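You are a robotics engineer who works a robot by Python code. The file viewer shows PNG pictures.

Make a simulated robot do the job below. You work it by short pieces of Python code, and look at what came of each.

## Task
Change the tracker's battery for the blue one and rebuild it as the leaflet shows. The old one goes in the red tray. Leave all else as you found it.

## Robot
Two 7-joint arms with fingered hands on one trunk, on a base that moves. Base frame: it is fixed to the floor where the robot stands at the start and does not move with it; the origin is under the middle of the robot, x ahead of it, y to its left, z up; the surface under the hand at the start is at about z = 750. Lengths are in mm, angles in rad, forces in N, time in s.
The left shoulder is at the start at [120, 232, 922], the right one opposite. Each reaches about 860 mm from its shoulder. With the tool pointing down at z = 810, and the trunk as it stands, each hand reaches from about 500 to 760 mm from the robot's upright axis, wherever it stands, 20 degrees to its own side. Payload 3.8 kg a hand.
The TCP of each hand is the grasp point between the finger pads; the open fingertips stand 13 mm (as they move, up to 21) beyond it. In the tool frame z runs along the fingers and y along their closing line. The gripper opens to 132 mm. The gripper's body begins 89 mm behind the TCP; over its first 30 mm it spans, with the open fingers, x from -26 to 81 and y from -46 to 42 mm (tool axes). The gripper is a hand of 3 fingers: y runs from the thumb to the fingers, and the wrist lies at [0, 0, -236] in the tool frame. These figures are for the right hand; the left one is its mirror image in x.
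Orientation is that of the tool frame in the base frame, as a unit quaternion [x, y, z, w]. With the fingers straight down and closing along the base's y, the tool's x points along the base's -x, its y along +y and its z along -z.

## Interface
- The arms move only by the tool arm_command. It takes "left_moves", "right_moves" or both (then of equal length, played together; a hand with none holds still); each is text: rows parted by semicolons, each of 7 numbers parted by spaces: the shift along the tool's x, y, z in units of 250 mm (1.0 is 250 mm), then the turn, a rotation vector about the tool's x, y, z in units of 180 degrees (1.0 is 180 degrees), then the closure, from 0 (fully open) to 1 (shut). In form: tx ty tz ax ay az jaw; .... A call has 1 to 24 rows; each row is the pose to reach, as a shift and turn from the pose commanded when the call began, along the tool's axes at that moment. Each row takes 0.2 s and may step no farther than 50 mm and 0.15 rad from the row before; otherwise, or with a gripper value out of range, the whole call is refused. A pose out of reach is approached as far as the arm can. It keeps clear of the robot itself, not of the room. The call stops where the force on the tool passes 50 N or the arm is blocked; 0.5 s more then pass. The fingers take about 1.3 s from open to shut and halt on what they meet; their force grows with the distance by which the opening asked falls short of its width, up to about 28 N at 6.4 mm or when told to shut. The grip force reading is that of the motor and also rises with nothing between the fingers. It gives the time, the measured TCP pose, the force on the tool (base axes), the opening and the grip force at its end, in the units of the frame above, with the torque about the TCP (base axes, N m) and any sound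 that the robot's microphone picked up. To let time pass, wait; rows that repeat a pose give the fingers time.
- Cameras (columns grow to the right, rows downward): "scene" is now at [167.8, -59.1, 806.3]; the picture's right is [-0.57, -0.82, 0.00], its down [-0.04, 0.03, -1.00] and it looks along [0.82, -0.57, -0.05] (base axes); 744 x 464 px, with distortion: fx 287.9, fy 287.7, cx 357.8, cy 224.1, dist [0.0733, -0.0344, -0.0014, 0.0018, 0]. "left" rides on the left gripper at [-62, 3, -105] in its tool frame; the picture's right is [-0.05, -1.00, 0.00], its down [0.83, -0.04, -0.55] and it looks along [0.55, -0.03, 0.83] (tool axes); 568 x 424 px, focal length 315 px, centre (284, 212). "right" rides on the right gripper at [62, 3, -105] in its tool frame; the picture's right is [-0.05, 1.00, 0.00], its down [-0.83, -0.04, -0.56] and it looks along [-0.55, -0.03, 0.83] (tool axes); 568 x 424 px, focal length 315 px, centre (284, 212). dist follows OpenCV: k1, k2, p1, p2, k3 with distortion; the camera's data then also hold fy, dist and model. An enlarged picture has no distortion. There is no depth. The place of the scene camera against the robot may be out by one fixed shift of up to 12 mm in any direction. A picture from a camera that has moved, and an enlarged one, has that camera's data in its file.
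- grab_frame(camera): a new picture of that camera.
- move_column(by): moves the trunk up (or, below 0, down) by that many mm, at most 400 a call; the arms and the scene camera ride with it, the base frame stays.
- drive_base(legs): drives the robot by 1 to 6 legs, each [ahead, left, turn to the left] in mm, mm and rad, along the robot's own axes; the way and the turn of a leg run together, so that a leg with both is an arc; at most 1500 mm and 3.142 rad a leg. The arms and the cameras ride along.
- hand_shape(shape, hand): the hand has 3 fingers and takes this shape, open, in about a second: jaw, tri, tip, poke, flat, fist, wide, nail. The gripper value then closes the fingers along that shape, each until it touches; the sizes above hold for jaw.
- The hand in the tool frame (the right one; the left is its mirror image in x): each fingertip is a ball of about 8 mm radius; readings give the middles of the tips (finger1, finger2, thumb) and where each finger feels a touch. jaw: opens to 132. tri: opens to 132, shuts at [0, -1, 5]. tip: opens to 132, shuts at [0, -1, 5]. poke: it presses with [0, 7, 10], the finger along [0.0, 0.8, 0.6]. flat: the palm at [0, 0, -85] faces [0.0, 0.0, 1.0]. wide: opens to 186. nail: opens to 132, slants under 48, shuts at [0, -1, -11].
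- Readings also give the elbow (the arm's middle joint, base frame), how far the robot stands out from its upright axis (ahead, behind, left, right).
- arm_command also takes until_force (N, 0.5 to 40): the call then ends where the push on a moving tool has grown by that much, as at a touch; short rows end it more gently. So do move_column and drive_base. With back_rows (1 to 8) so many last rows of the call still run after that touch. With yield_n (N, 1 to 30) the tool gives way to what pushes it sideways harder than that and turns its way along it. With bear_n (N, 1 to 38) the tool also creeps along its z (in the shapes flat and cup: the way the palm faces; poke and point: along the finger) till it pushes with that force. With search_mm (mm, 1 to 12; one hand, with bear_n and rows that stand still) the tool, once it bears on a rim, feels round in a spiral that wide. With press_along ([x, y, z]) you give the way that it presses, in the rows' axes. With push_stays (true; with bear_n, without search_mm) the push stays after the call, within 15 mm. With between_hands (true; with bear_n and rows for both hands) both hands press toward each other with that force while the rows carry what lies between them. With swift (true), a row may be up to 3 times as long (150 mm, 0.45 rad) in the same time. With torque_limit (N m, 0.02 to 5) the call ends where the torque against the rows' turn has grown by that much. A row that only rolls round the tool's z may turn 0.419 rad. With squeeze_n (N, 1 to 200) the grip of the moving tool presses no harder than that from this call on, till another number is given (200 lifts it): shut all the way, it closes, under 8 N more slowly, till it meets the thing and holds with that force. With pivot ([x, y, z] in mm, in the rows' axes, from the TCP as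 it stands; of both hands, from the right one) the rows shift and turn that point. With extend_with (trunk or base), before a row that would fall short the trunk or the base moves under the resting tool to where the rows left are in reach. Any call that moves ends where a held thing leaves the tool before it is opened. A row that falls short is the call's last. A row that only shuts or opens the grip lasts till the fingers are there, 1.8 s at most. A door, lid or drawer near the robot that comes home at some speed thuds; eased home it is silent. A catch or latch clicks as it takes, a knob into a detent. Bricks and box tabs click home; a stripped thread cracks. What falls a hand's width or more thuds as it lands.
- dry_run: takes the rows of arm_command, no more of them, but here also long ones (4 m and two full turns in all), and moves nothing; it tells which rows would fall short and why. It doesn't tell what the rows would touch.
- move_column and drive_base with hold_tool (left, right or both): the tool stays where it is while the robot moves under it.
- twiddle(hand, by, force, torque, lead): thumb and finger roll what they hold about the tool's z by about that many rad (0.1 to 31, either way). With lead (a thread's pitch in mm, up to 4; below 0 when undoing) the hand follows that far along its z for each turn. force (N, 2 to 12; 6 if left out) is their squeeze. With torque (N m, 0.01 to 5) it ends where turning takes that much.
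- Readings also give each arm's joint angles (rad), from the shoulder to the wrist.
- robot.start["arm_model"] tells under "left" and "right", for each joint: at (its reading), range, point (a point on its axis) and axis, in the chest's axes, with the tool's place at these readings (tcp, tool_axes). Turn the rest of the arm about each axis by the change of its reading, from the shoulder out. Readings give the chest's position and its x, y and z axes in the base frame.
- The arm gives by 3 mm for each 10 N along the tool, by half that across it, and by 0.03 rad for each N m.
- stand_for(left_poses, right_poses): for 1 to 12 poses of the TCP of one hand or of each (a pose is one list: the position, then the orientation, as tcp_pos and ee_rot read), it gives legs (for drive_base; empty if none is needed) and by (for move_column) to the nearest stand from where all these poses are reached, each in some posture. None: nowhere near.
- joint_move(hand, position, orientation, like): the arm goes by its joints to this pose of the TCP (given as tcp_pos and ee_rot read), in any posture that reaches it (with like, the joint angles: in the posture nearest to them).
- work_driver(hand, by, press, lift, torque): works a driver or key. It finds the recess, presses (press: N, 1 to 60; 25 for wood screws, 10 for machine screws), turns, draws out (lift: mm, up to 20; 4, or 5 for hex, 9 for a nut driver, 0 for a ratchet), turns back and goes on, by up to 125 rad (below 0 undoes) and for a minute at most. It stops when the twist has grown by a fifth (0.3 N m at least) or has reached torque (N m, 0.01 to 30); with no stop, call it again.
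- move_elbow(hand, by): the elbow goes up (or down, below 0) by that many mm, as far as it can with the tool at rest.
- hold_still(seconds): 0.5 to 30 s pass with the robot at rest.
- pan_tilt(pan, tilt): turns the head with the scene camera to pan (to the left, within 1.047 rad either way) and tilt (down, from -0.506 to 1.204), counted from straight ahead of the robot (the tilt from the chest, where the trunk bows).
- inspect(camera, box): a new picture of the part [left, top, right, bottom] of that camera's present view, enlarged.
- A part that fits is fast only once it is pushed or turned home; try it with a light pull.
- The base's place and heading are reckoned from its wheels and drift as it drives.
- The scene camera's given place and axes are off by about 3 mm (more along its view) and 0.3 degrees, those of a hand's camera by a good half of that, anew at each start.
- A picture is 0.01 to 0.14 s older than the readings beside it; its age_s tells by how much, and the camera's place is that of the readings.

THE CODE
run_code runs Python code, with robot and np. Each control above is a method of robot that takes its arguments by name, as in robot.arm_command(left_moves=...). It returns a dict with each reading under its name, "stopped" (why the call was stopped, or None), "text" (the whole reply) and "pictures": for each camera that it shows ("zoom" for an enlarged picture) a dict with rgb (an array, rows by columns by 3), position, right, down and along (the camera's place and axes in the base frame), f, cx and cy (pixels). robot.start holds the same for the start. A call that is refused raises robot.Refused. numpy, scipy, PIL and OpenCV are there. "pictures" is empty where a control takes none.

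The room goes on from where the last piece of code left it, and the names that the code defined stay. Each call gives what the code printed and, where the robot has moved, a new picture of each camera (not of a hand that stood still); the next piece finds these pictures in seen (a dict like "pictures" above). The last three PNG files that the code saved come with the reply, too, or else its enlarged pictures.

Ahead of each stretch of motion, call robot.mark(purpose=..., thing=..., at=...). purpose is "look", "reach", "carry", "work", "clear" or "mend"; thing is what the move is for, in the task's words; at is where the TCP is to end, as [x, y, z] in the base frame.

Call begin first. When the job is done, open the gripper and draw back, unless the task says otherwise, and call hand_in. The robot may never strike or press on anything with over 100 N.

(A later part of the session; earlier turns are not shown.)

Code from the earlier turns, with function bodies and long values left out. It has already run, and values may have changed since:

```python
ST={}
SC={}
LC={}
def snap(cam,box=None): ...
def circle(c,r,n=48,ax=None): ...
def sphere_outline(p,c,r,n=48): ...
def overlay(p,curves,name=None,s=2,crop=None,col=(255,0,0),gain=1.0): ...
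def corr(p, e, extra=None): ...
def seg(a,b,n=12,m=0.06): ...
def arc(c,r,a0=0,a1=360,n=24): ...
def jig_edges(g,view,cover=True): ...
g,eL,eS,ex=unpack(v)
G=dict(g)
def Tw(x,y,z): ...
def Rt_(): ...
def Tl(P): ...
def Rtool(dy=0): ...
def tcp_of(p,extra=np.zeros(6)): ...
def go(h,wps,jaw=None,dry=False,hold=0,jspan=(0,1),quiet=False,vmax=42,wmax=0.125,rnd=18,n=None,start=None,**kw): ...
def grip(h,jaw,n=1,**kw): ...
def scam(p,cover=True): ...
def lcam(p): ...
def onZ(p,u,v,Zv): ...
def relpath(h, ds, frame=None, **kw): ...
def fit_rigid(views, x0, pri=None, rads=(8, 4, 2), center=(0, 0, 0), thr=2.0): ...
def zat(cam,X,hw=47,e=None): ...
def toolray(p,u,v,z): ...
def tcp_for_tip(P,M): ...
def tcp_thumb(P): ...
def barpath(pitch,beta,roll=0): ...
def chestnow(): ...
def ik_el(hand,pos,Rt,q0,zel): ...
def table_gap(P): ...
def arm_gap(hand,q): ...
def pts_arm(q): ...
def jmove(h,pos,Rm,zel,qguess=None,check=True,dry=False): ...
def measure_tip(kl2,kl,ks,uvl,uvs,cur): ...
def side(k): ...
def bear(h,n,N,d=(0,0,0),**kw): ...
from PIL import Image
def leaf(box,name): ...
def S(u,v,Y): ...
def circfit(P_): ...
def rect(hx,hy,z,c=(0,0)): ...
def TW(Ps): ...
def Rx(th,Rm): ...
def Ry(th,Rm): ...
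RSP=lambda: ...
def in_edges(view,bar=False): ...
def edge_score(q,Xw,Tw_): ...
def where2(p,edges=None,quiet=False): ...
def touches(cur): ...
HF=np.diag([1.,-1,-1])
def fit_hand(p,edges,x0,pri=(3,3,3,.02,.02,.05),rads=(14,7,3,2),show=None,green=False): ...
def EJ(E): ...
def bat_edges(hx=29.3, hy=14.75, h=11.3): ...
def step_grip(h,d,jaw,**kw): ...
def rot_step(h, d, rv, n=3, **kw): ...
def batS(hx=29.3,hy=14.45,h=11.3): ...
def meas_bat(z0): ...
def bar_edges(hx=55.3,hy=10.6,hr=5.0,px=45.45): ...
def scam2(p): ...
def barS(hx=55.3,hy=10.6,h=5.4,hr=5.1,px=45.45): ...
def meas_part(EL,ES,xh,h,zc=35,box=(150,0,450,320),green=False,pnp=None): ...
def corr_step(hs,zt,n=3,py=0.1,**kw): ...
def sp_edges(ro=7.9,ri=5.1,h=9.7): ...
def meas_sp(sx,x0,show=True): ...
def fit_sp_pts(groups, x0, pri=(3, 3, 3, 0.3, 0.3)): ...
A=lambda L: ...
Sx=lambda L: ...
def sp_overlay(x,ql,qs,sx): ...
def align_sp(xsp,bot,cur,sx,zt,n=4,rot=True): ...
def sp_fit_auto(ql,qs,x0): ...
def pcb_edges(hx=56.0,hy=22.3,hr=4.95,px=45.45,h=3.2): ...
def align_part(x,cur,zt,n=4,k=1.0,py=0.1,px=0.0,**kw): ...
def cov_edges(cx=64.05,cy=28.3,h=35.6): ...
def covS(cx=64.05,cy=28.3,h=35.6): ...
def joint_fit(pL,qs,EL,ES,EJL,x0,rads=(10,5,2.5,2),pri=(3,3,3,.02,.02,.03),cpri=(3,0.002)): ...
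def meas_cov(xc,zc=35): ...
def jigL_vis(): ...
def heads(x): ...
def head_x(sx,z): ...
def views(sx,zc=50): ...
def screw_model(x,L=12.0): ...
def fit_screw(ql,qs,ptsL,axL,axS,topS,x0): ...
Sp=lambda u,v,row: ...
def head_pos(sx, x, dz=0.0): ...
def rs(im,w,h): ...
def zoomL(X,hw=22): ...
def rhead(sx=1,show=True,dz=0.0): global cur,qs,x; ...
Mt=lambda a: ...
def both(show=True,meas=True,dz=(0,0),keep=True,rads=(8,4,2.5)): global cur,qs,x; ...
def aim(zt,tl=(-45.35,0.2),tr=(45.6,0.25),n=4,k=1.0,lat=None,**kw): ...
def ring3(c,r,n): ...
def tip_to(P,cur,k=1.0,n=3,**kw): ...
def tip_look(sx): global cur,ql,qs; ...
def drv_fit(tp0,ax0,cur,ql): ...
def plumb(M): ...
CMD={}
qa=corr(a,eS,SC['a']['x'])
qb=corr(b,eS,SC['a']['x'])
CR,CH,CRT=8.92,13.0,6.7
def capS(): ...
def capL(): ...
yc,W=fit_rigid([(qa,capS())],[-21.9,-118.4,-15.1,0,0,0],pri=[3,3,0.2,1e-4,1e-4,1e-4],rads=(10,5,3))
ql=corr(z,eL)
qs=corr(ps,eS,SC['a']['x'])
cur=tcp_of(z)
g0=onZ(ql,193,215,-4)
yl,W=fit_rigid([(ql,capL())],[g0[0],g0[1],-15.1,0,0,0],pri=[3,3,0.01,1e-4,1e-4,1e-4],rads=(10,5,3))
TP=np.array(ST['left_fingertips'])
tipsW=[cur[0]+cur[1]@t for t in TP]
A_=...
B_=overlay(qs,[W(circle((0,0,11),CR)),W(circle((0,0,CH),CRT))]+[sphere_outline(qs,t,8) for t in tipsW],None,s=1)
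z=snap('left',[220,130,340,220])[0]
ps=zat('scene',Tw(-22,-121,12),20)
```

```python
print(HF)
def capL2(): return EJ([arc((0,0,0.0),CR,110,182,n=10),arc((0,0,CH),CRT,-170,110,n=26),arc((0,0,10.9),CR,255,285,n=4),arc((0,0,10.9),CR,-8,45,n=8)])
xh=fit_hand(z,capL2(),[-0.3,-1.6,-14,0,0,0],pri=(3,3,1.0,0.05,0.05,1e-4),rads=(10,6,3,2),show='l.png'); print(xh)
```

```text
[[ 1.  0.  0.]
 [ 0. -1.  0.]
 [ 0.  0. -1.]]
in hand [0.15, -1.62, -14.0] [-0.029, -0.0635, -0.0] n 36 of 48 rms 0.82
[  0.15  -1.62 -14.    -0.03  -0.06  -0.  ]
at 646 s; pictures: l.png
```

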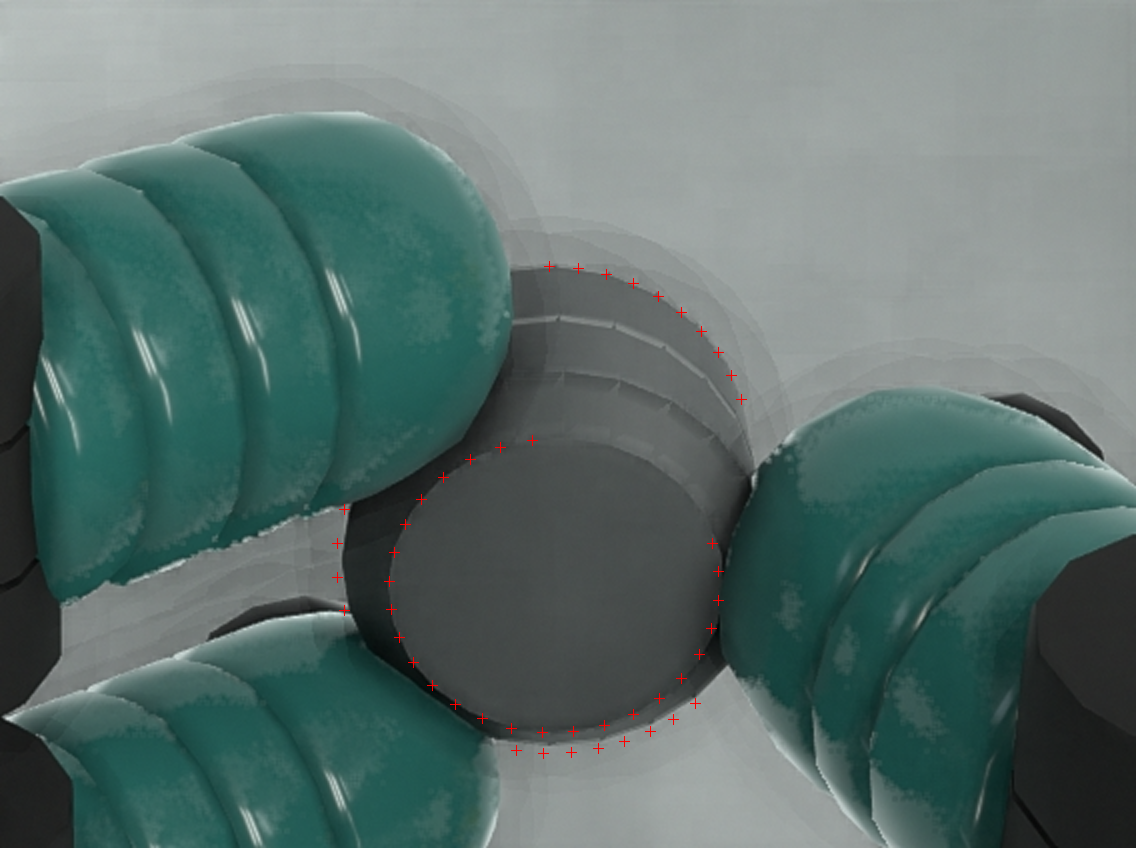

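```python
XC=np.array([0.0,-1.65,-14.0])
p0=CMD['left'][0]; Pg=Tw(-45.2,2.0,88)
r=go('left',[(Tw(-24,-112,80),Rtool(0)),(Tw(-40,-30,92),Rtool(0)),(Pg,Rtool(0))],vmax=35)
LC['a']=snap('left',[130,0,470,340])[0]; cur=where2(LC['a'],edges=jig_edges(G,'L',True)); SC['a']=zat('scene',Tw(0,0,35),58); scam(SC['a'])
z=snap('left',[235,115,335,215])[0]; z['x']=LC['a']['x']; ql=lcam(z); qs=corr(zat('scene',Tw(-45.3,0,62),20),eS,SC['a']['x'])
y,W=fit_rigid([(ql,EJ([arc((0,0,4.0),3.55,100,260,n=14),arc((0,0,0.05),4.45,130,230,n=10)]))],[-45.2,0.4,45.55,0,0,0],pri=[1,1,0.01,1e-4,1e-4,1e-4],rads=(8,4,2.5))
cb=cur[0]+cur[1]@HF@XC; print('cap bottom',Tl(cb).round(2))
cs=[W(circle((0,0,4),3.55)),W(circle((0,0,0),4.45)),circle(cb,CR)]
Image.fromarray(np.hstack([overlay(ql,cs,None,s=1),overlay(qs,cs,None,s=1)[19:443]])).save('v.png')
```

```text
t=648.1 stopped=None
 left: p=[717.2, -394.6, 854.1] yaw=1.008 z=[0.002, 0.001, -1.0] F=[0.7, 0.3, 0.3] T=[-0.04, 0.01, 0.01] w=8.8 gf=4.5 q=[1.874, 0.972, -1.086, 1.082, -1.644, 1.696, 0.864]
  left_touch: [[-7.2, 7.6, 6.3], [6.5, 7.1, 6.2], [-0.2, -8.0, 4.8]] | left joints allow a turn about the tool's z of: [3.84, -2.094] | stops so far: 2
  err [ 0.46  1.17 -2.01] [0.001, -0.0018, 0.0002] in tracker [-46.44   1.77  85.99] tips [[-12.6, 10.7, 5.0], [11.1, 10.3, 4.5], [0.3, -15.2, 3.8]] chest z 1050.7
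PnP tcp [-45.3    1.59  88.15] rot [-0.0005, 0.0037, 0.0006] | cam-read [-46.66   2.11  87.57] | read [-46.44   1.77  85.99] | n 103 score 83 rms 0.68
scene fit [ 0.09  0.29 -0.09] 153 0.88
fit [-44.92, 0.55, 45.55] [0.0, -0.0, -0.0] n [23] rms 0.26
cap bottom [-45.35  -0.07  74.15]
at 648 s; pictures: scene, left, v.png
```

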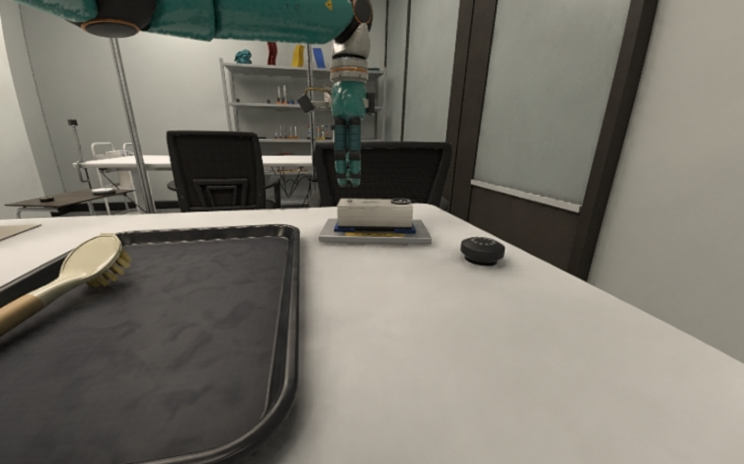

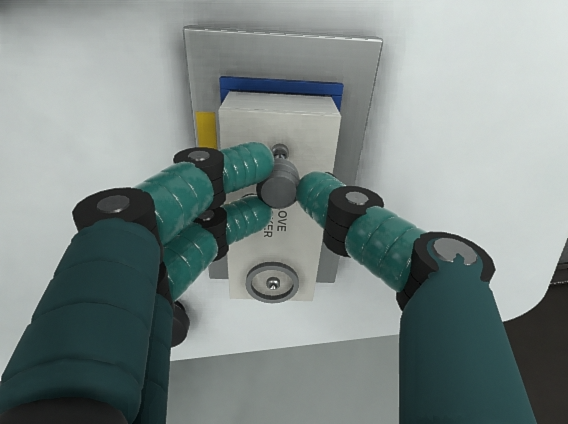

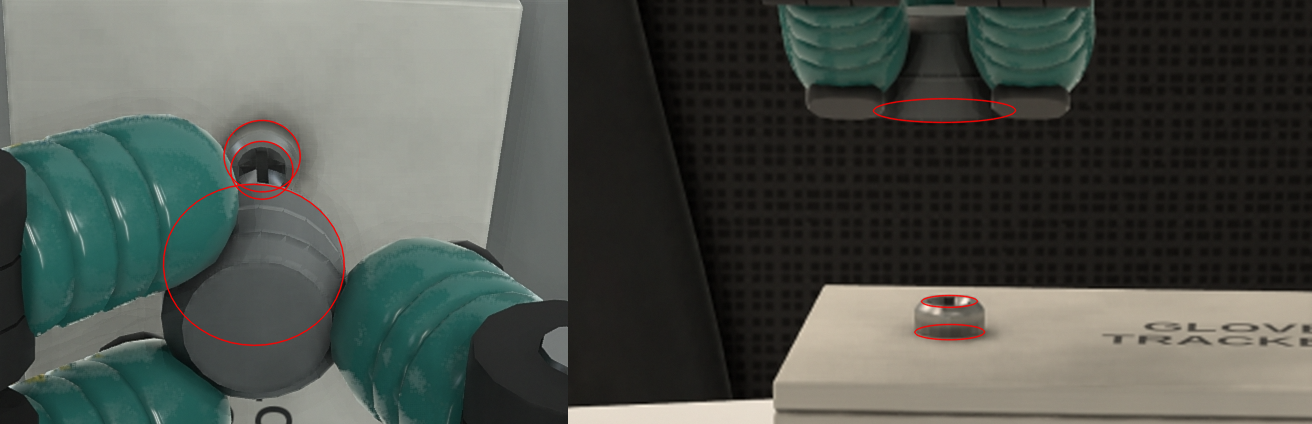

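```python
XC=np.array([-0.55,-1.65,-13.3]); HL=y[:3].copy()
def cap_look(zc=55):
    global cur
    LC['a']=snap('left',[130,0,470,340])[0]; cur=where2(LC['a'],edges=jig_edges(G,'L',True)); SC['a']=zat('scene',Tw(0,0,35),58); scam(SC['a'])
    z=snap('left',[235,125,335,215])[0]; z['x']=LC['a']['x']; ql=lcam(z); qs=corr(zat('scene',Tw(-45.3,0,zc),14),eS,SC['a']['x'])
    cb=cur[0]+cur[1]@HF@XC; print('cap bottom',Tl(cb).round(2),'off',(Tl(cb)-HL).round(2))
    cs=[circle(Tw(*(HL+[0,0,4])),3.55),circle(cb,CR)]
    Image.fromarray(np.hstack([overlay(ql,cs[1:],None,s=1),overlay(qs,cs,None,s=1)[19:443]])).save('v.png'); Image.fromarray(qs['rgb']).resize((1488,924),Image.BICUBIC).save('l.png'); return Tl(cb)
cb=Tl(cur[0]+cur[1]@HF@XC); d=np.r_[HL[:2],52.0]-cb; print(d)
r=rot_step('left',d,[0,0,0],n=4)
cb=cap_look()
```

```text
[  0.97   0.62 -22.86]
t=649.4 stopped=None
 left: p=[717.7, -396.7, 831.1] yaw=1.006 z=[0.004, 0.0, -1.0] F=[0.4, 0.1, -0.2] T=[0.02, -0.02, 0.0] w=9.2 gf=5.3 q=[1.84, 0.96, -1.093, 1.084, -1.658, 1.658, 0.867]
  left_touch: [[-7.2, 6.6, 6.1], [6.8, 6.8, 5.5], [0.1, -6.4, 4.6]] | left joints allow a turn about the tool's z of: [3.84, -2.094] | stops so far: 2
  in tracker [-44.93   3.31  62.99] F [-0.3  0.3 -0.2]
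PnP tcp [-43.45   2.34  65.35] rot [0.0011, 0.002, 0.0018] | cam-read [-44.1    1.49  63.96] | read [-44.93   3.31  62.99] | n 97 score 76 rms 0.73
scene fit [ 0.01  0.32 -0.13] 155 0.91
cap bottom [-44.02   0.7   52.05] off [0.9  0.15 6.5 ]
at 649 s; pictures: scene, left, v.png, l.png
```

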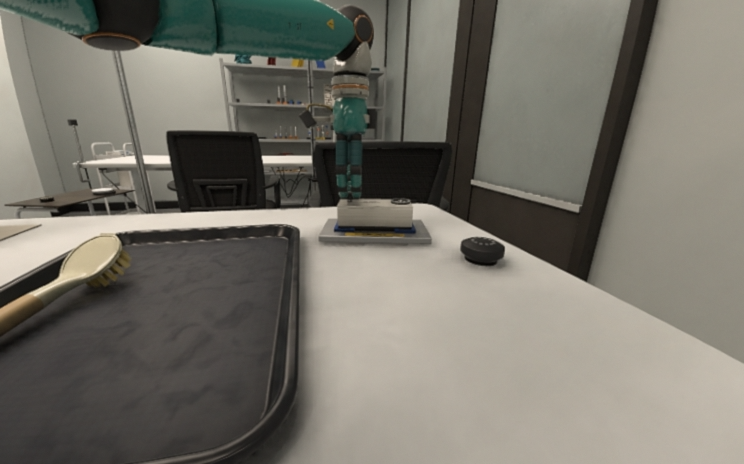

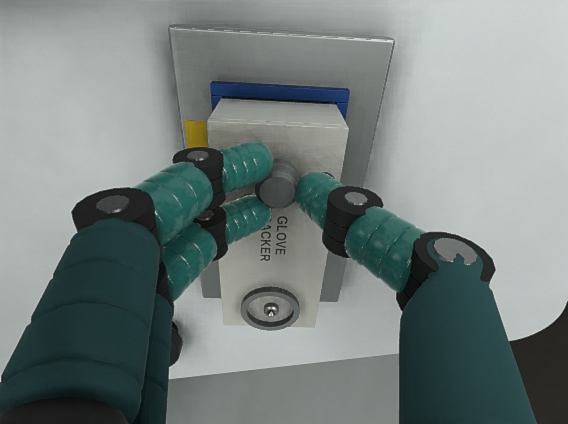

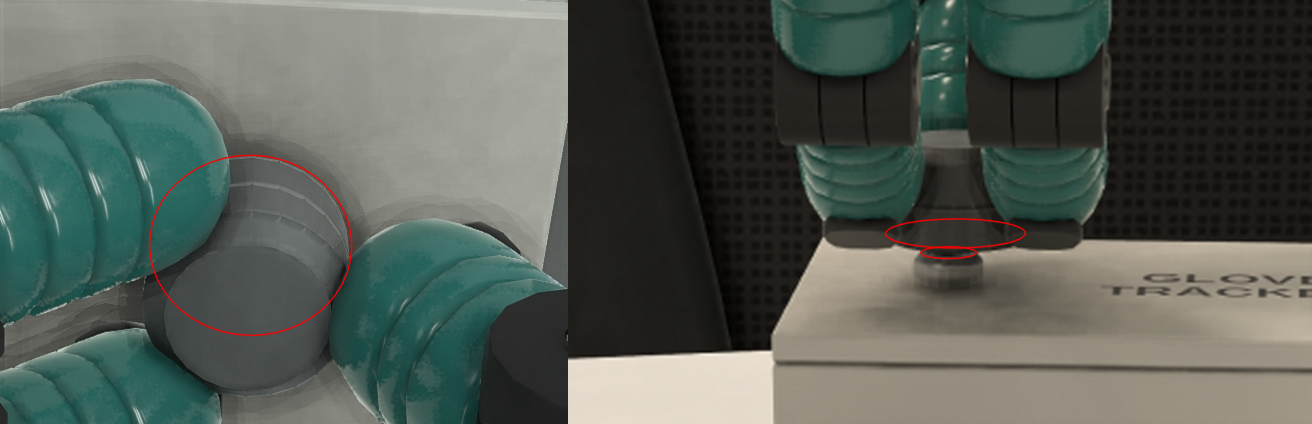

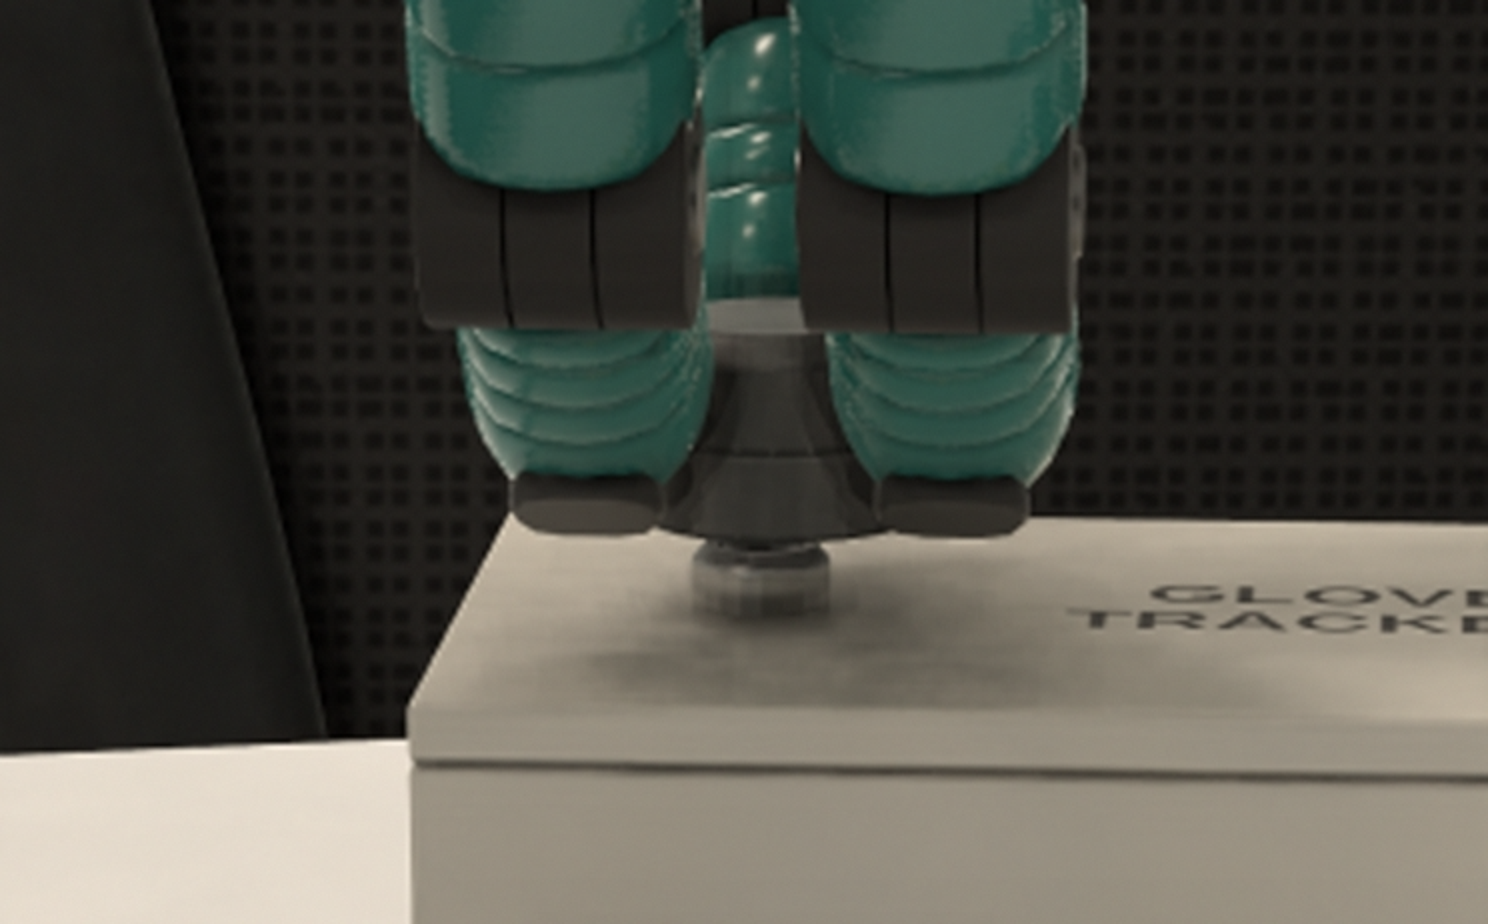

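```python
robot.mark(purpose='work',thing='grey cap',at=Tw(-44.4,2.2,57).tolist())
r=relpath('left',[(-0.6,0.15,-0.8)]+[(-0.7,0.15,-s) for s in (2.2,3.6,5,6.2,7.4,8.4)],until_force=7)
print(np.round(np.array(r['left_wrist_force'])@Rt_(),1))
cb=cap_look(50)
```

```text
t=651.1 stopped=None
 left: p=[718.6, -396.0, 826.8] yaw=1.006 z=[0.001, -0.002, -1.0] F=[0.3, -0.5, 4.3] T=[0.03, 0.03, -0.01] w=9.5 gf=4.6 q=[1.829, 0.963, -1.094, 1.089, -1.66, 1.646, 0.867]
  left_touch: [[-7.1, 7.7, 5.1], [7.1, 7.1, 4.1], [0.4, -7.4, 4.3]] | left joints allow a turn about the tool's z of: [3.84, -2.094] | stops so far: 2
  in tracker [-46.01   3.7   58.69]
[0.3 0.5 4.3]
PnP tcp [-44.76   2.11  60.  ] rot [0.0016, 0.0028, 0.0009] | cam-read [-46.97   2.57  57.72] | read [-46.01   3.7   58.69] | n 97 score 72 rms 0.78
scene fit [0.   0.11 0.35] 153 0.87
cap bottom [-45.34   0.48  46.7 ] off [-0.42 -0.07  1.15]
at 651 s; pictures: scene, left, v.png, l.png
```

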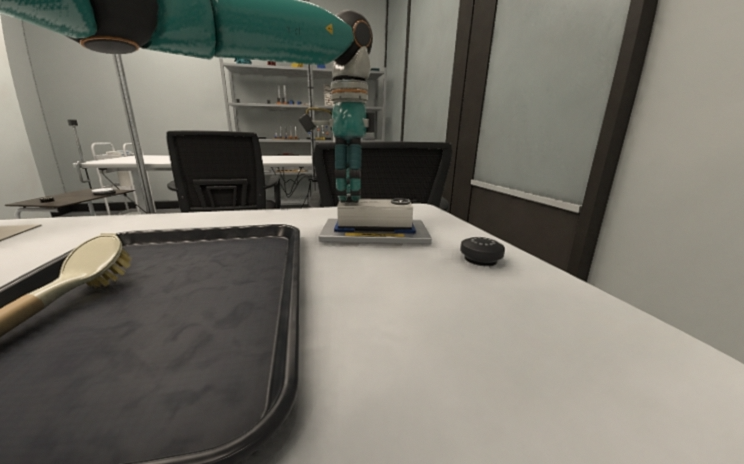

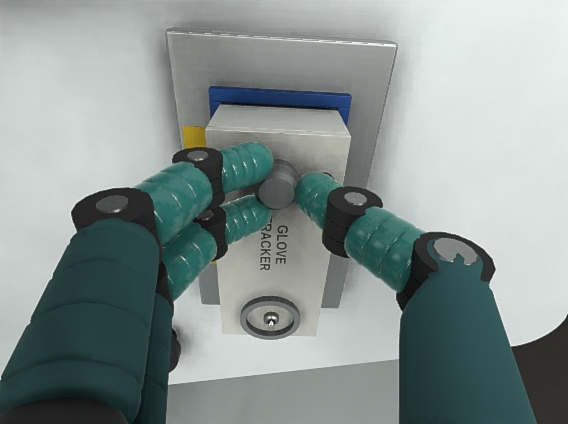

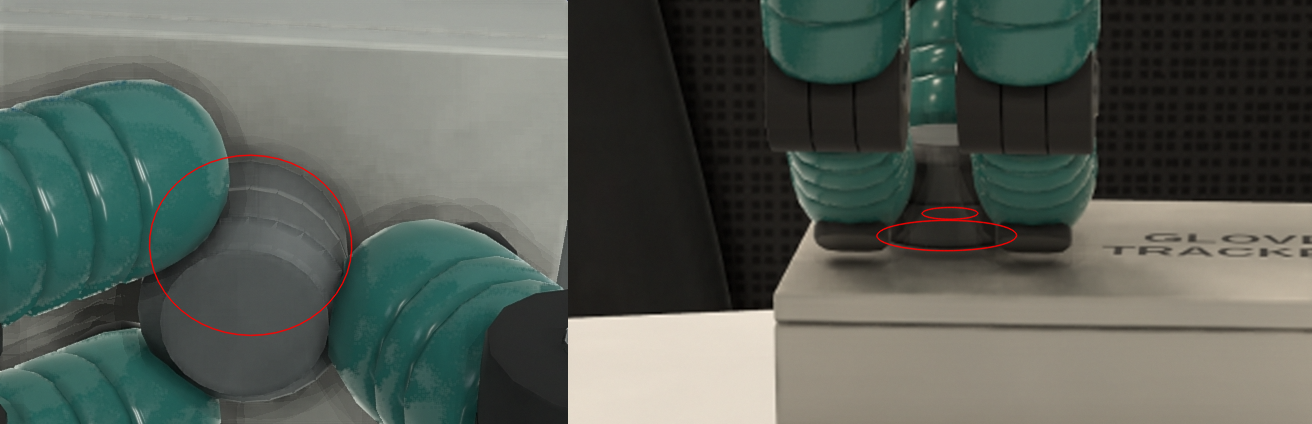

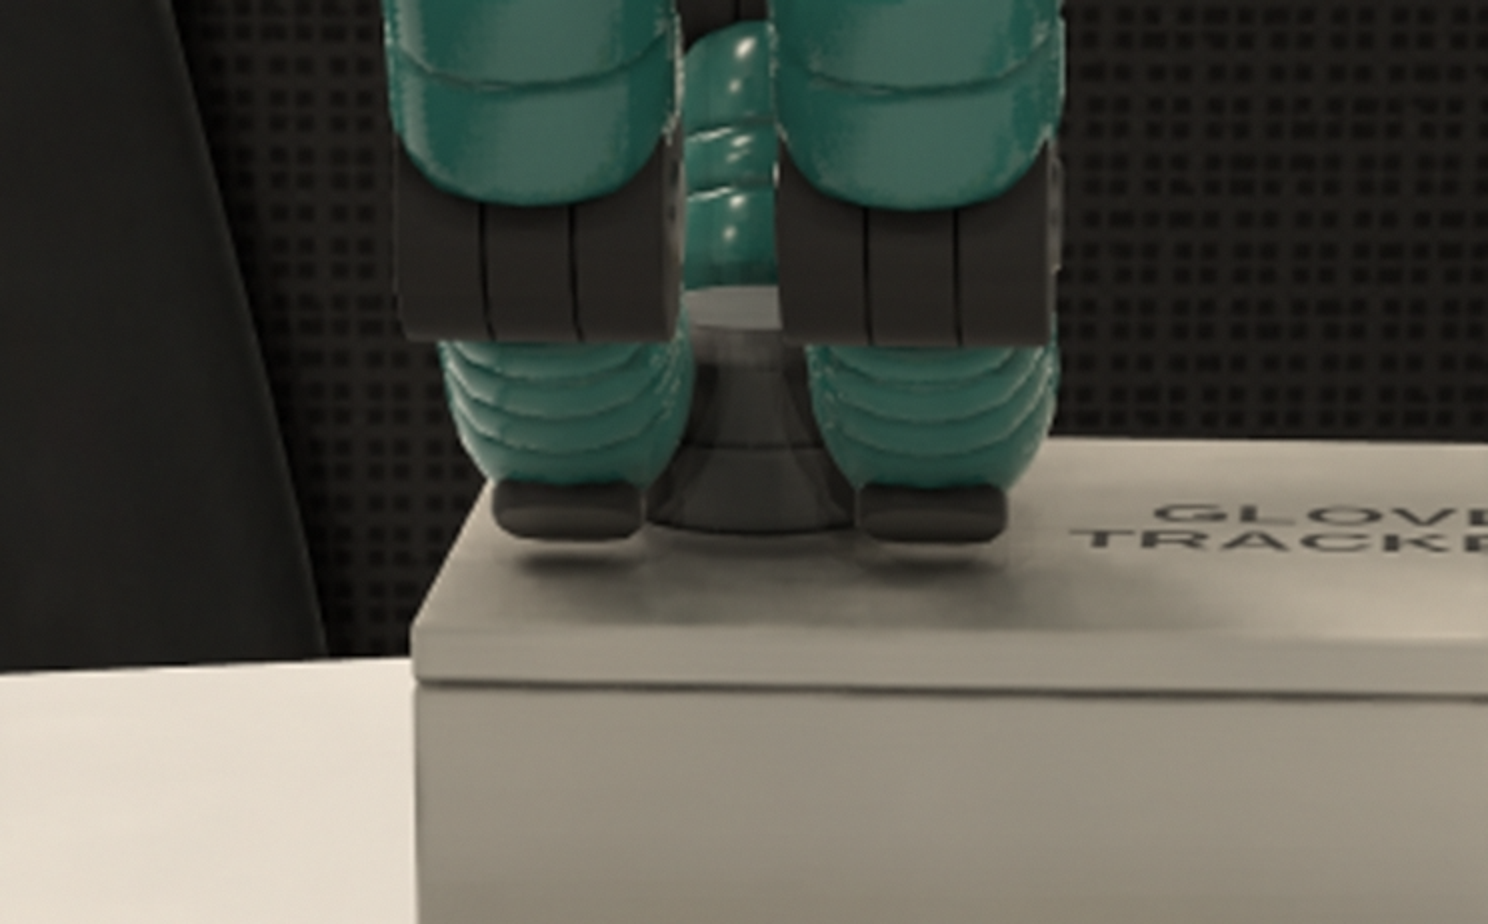

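```python
r=grip('left',1.0,n=1,squeeze_n=11)
r=relpath('left',[(0.1,0,-s) for s in (1,2,3,4,5)],until_force=9)
print(np.round(np.array(r['left_wrist_force'])@Rt_(),1))
cb=cap_look(50)
```

```text
t=651.5 stopped=None
 left: p=[718.5, -396.0, 826.7] yaw=1.006 z=[0.001, 0.003, -1.0] F=[-0.2, 1.0, 4.6] T=[0.04, 0.02, 0.0] w=9.5 gf=11.1 q=[1.829, 0.962, -1.094, 1.089, -1.66, 1.646, 0.867]
  left_touch: [[-7.9, 7.2, 5.3], [6.2, 6.8, 5.2], [-0.7, -7.7, 2.8]] | left joints allow a turn about the tool's z of: [3.84, -2.094] | stops so far: 2
  tips [[-12.3, 10.9, 5.5], [11.4, 10.5, 5.1], [0.0, -13.2, 2.8]]
t=652.8 stopped=None
 left: p=[717.0, -395.1, 824.5] yaw=1.008 z=[0.001, -0.002, -1.0] F=[-0.2, 0.4, 8.9] T=[0.07, 0.02, -0.02] w=9.6 gf=10.6 q=[1.824, 0.962, -1.094, 1.089, -1.662, 1.641, 0.867]
  left_touch: [[-8.5, 7.8, 6.2], [8.1, 8.0, 6.2], [-0.5, -6.4, 3.5]] | left joints allow a turn about the tool's z of: [3.84, -2.094] | heard: snap | stops so far: 2
  in tracker [-45.91   1.86  56.39]
[-0.2 -0.4  8.9]
PnP tcp [-44.95   1.89  58.18] rot [0.0023, 0.0019, 0.0002] | cam-read [-46.55   2.07  56.48] | read [-45.91   1.86  56.39] | n 98 score 71 rms 0.82
scene fit [0.01 0.04 0.28] 152 0.88
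cap bottom [-45.52   0.27  44.88] off [-0.6  -0.27 -0.67]
at 653 s; pictures: scene, v.png, l.png
```

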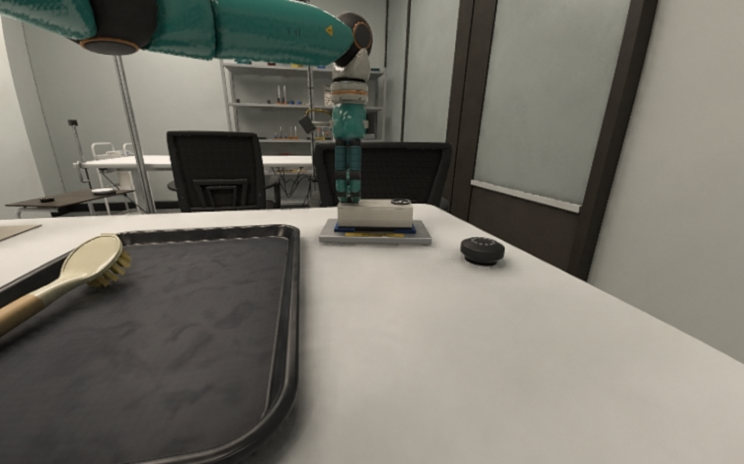

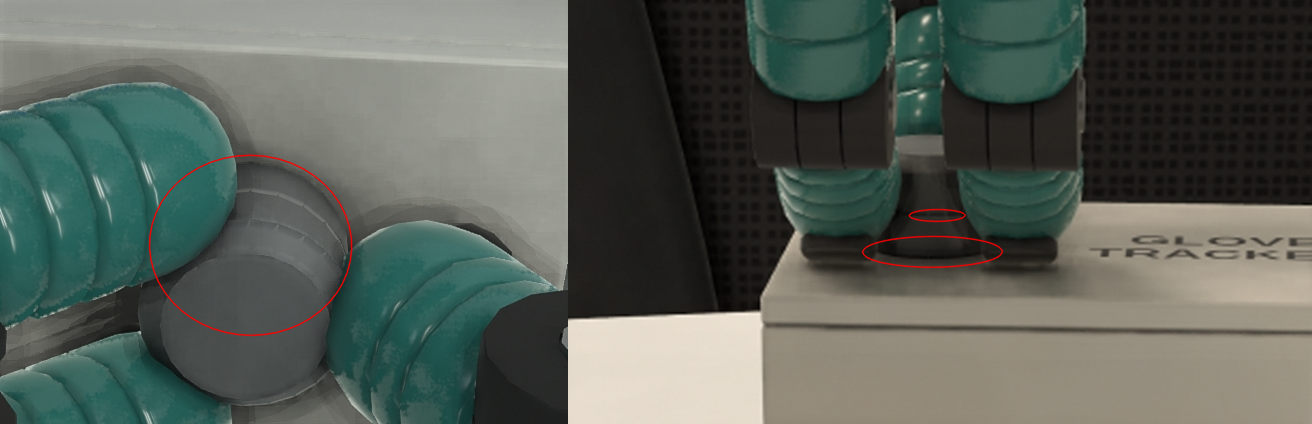

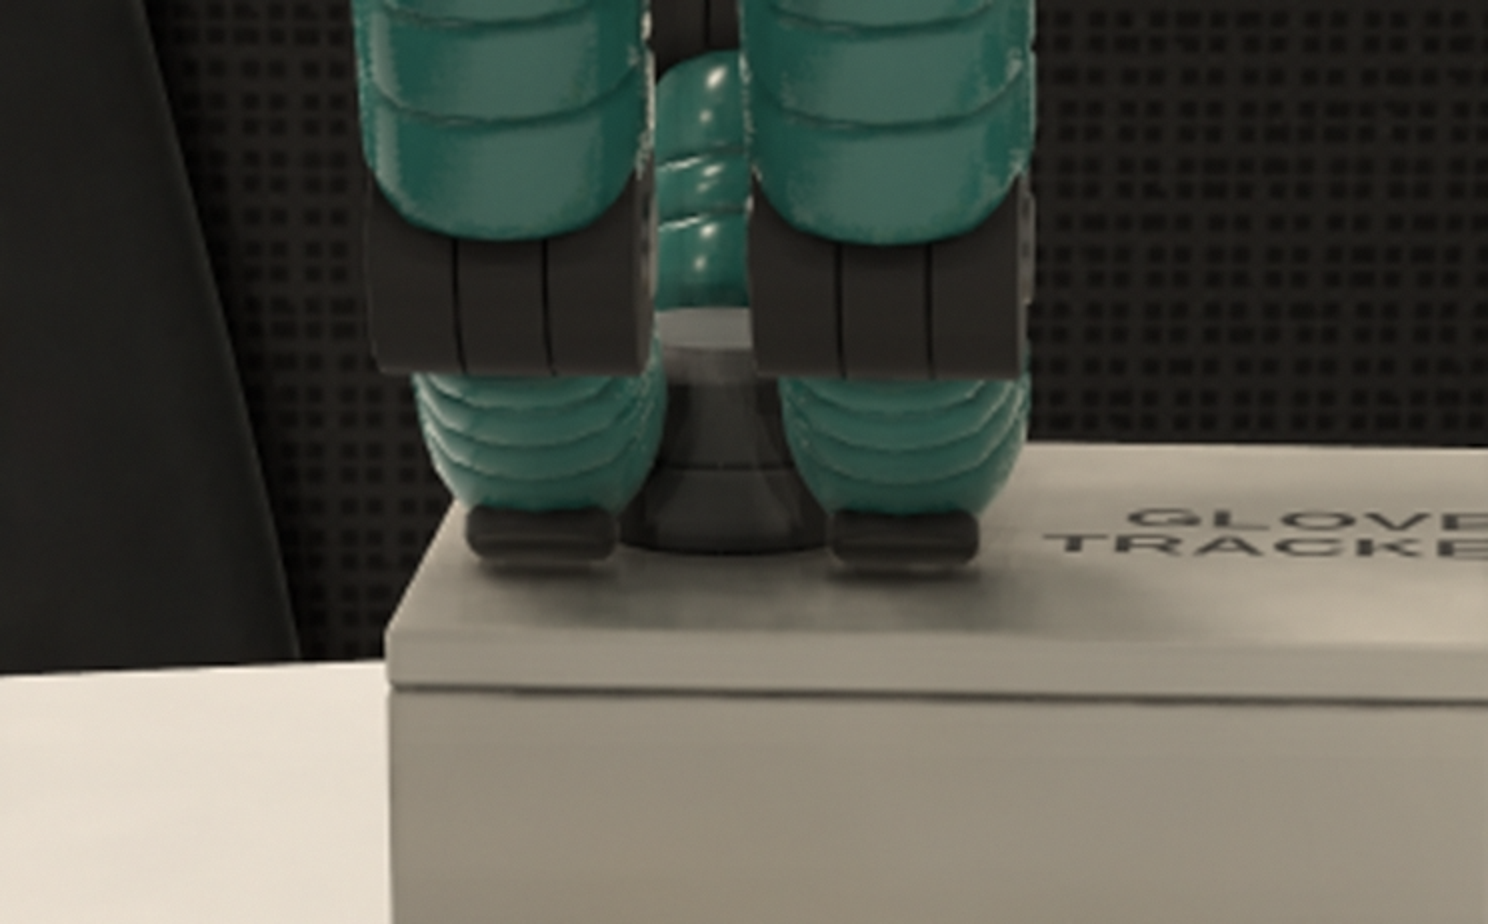

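```python
print(Tl(CMD['left'][0]))
r=relpath('left',[(0,0,2),(0,0,4),(0,0,5.5),(0,0,6.2),(0,0,6.2),(0,0,6.2)])
print(np.round(np.array(r['left_wrist_force'])@Rt_(),1),r.get('left_mean force'))
SC['b']=zat('scene',Tw(-30,0,30),30); Image.fromarray(SC['b']['rgb']).resize((1488,924),Image.BICUBIC).save('l.png')
```

```text
[-44.83   2.77  51.74]
t=654.5 stopped=None
 left: p=[717.3, -395.6, 825.6] yaw=1.006 z=[0.004, 0.0, -1.0] F=[0.1, 0.4, 0.5] T=[-0.02, 0.02, -0.01] w=9.4 gf=10.7 q=[1.827, 0.963, -1.094, 1.091, -1.66, 1.646, 0.867]
  left_touch: [[-8.6, 7.5, 4.8], [7.3, 7.0, 4.0], [0.6, -7.2, 4.2]] | left joints allow a turn about the tool's z of: [3.84, -2.094] | stops so far: 2
  in tracker [-45.65   2.38  57.49]
[-0.4 -0.1  0.5] [0.1, -0.07, 0.3]
at 655 s; pictures: scene, l.png
```

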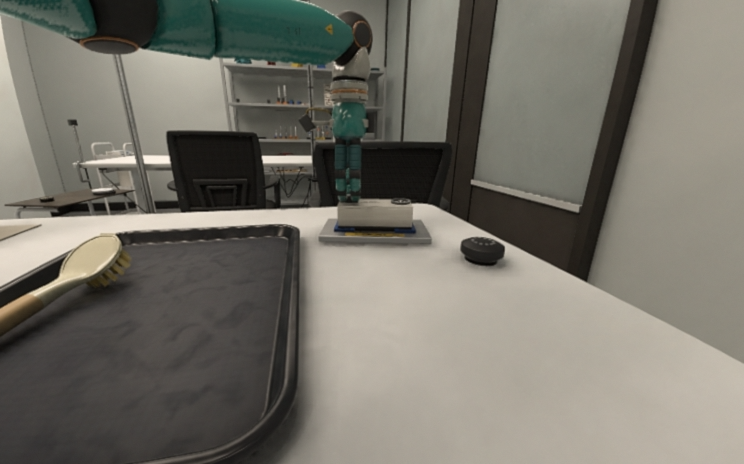

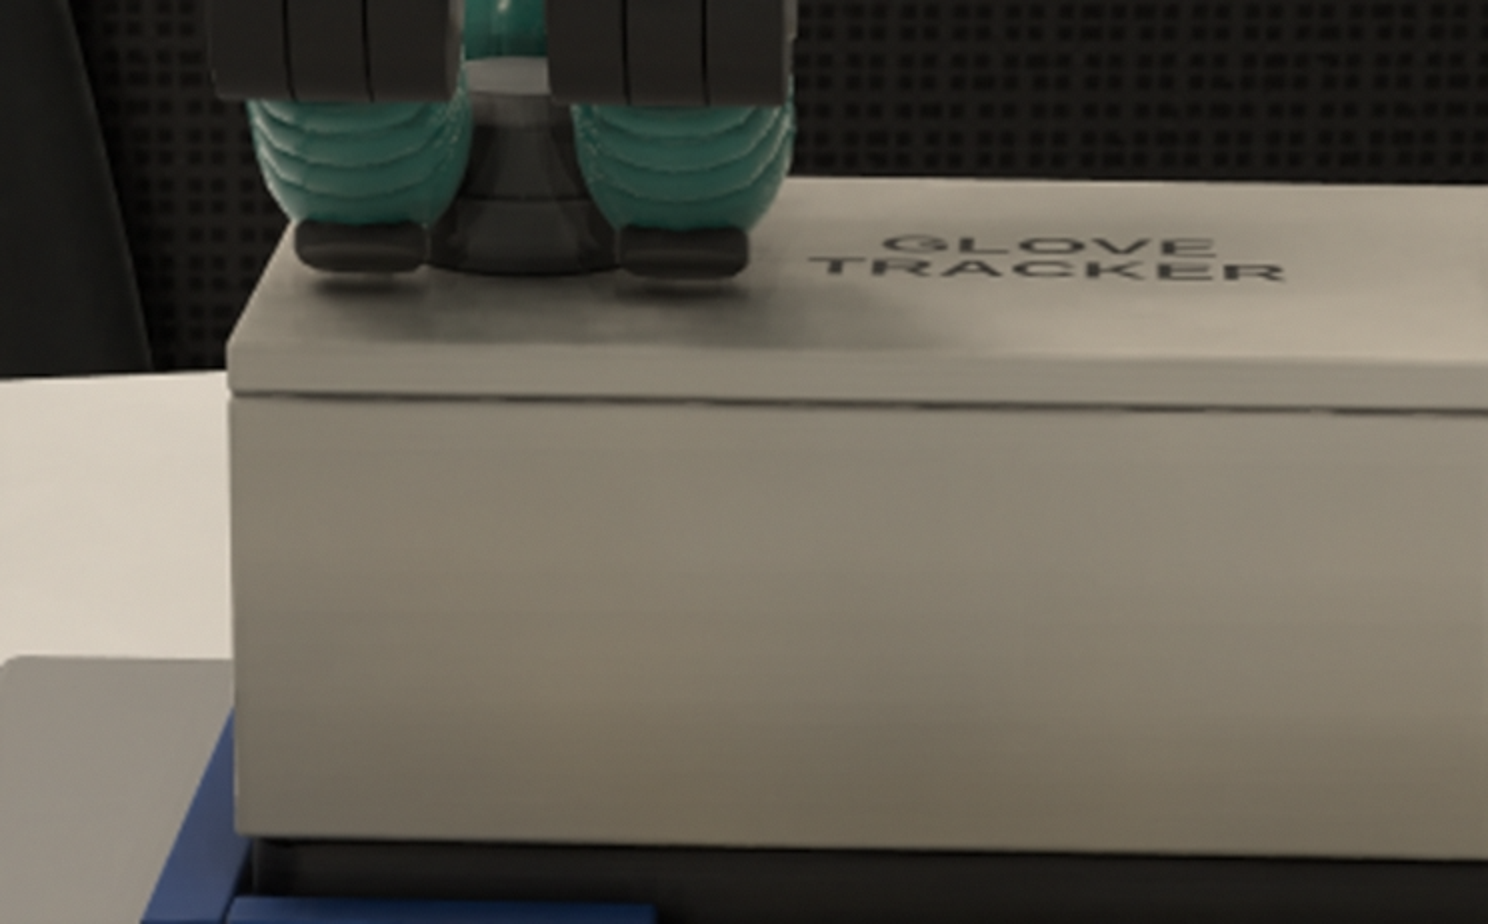

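```python
r=relpath('left',[(0,0,1.3)]*4)
print(np.round(np.array(r['left_wrist_force'])@Rt_(),1),r.get('left_mean force'))
SC['c']=zat('scene',Tw(-30,0,30),30); Image.fromarray(np.hstack([SC['b']['rgb'],SC['c']['rgb']])).save('l.png')
```

```text
t=655.4 stopped=None
 left: p=[717.2, -395.6, 826.1] yaw=1.006 z=[0.004, 0.0, -1.0] F=[-0.1, -0.3, -1.5] T=[0.01, 0.0, 0.0] w=9.4 gf=11.2 q=[1.827, 0.963, -1.094, 1.091, -1.66, 1.648, 0.867]
  left_touch: [[-7.6, 5.8, 5.4], [7.0, 6.8, 5.0], [0.8, -7.4, 4.8]] | left joints allow a turn about the tool's z of: [3.84, -2.094] | stops so far: 2
  in tracker [-45.6    2.3   57.99]
[ 0.3  0.1 -1.5] [-0.28, -0.12, -1.36]
at 655 s; pictures: scene, l.png
```

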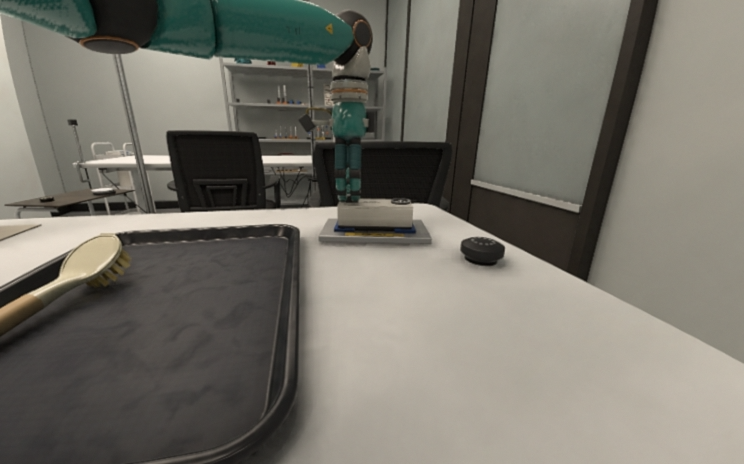

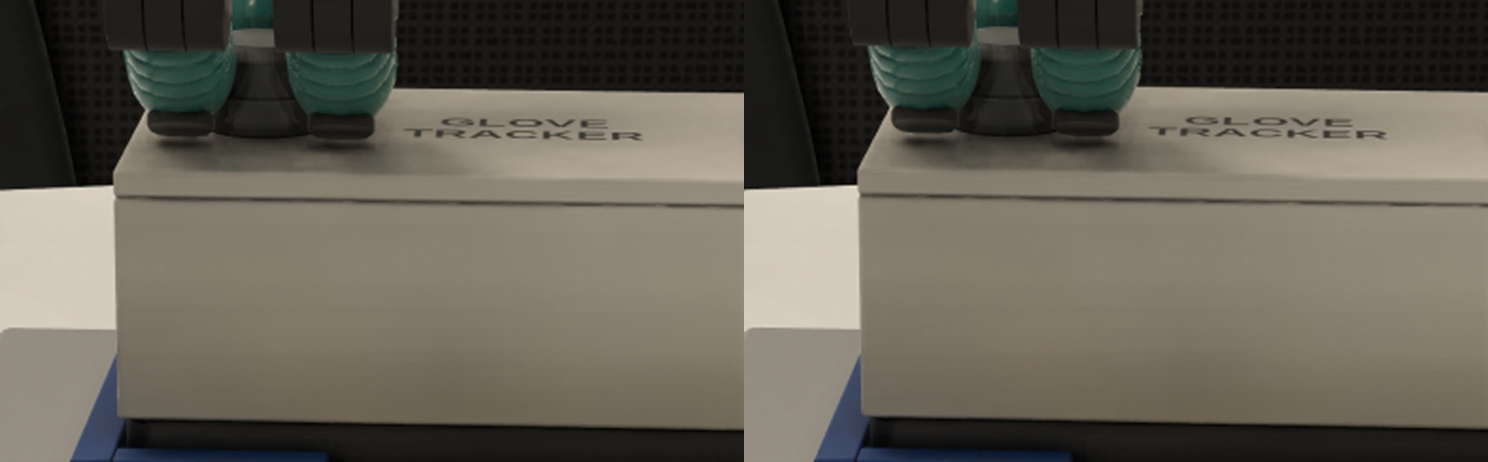

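```python
def dialS(r=28.6,rf=20.6): return EJ([seg((s*r,0,12.5),(s*r,0,20),6) for s in (-1,1)]+[arc((0,0,0),rf,215,320,n=12)])
o_=Tl(qb['position']); az_=np.arctan2(-105-o_[1],154-o_[0])-np.pi/2; print(o_,az_)
yd,W=fit_rigid([(qb,dialS())],[154,-104,-15.1,0,0,az_],pri=[3,3,0.2,1e-4,1e-4,1e-4],rads=(16,8,4,2))
overlay(qb,[W(circle((0,0,0),20.6)),W(circle((0,0,11),28.6)),W(circle((0,0,22),28.6)),W(circle((0,0,29.4),14))],'l.png',s=2)
robot.mark(purpose='clear',thing='grey cap',at=Tw(-45,2,90).tolist())
r=step_grip('left',(0,0,-1.0),0.76)
robot.mark(purpose='reach',thing='black dial',at=Tw(yd[0],yd[1]+1,6).tolist())
p0=CMD['left'][0]; Pg=Tw(yd[0],yd[1]-1,38)
r=go('left',[(p0+[0,0,32],Rtool(0)),(Tw(40,-55,100),Rtool(0)),(Pg+[0,0,35],Rtool(0)),(Pg,Rtool(0))],jaw=0.38,jspan=(0.2,0.8),rnd=12)
z=snap('left',[170,70,400,240])[0]; ps=zat('scene',Tw(yd[0],yd[1],10),40)
Image.fromarray(np.hstack([z['rgb'],ps['rgb'][:424]])).save('v.png')
Image.fromarray(zat('scene',Tw(-30,0,45),25)['rgb']).save('r.png')
```

```text
[  -6.32 -504.14  155.87] -0.3819379750653775
fit [153.51, -104.84, -14.98] [-0.0, -0.0, -0.3819] n [24] rms 0.99
t=656.7 stopped=None
 left: p=[717.3, -395.7, 825.3] yaw=1.006 z=[0.004, 0.0, -1.0] F=[-0.3, 0.2, 0.7] T=[0.0, 0.05, 0.02] w=30.5 gf=0.1 q=[1.827, 0.963, -1.094, 1.089, -1.66, 1.646, 0.867]
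  left joints allow a turn about the tool's z of: [3.84, -2.094] | heard: pop | stops so far: 2
  tips [[-11.8, 23.8, 5.2], [12.5, 22.7, 4.9], [0.4, -24.4, 4.2]] F [-0.  -0.4  0.7]
t=659.4 stopped=None
 left: p=[520.2, -504.6, 804.7] yaw=1.006 z=[0.004, 0.0, -1.0] F=[0.1, -0.3, 0.4] T=[0.01, -0.01, 0.0] w=79.9 gf=0.1 q=[1.922, 0.562, -1.154, 1.084, -1.712, 1.632, 1.265]
  left joints allow a turn about the tool's z of: [4.189, -1.745] | heard: snap | stops so far: 2
  err [ 0.73  1.62 -1.41] [0.0002, -0.0045, -0.0016] in tracker [ 151.75 -106.08   36.59] tips [[-11.8, 47.9, 6.2], [12.1, 48.1, 5.4], [-0.4, -50.2, 4.4]] chest z 1050.5
at 659 s; pictures: scene, left, l.png, v.png, r.png
```

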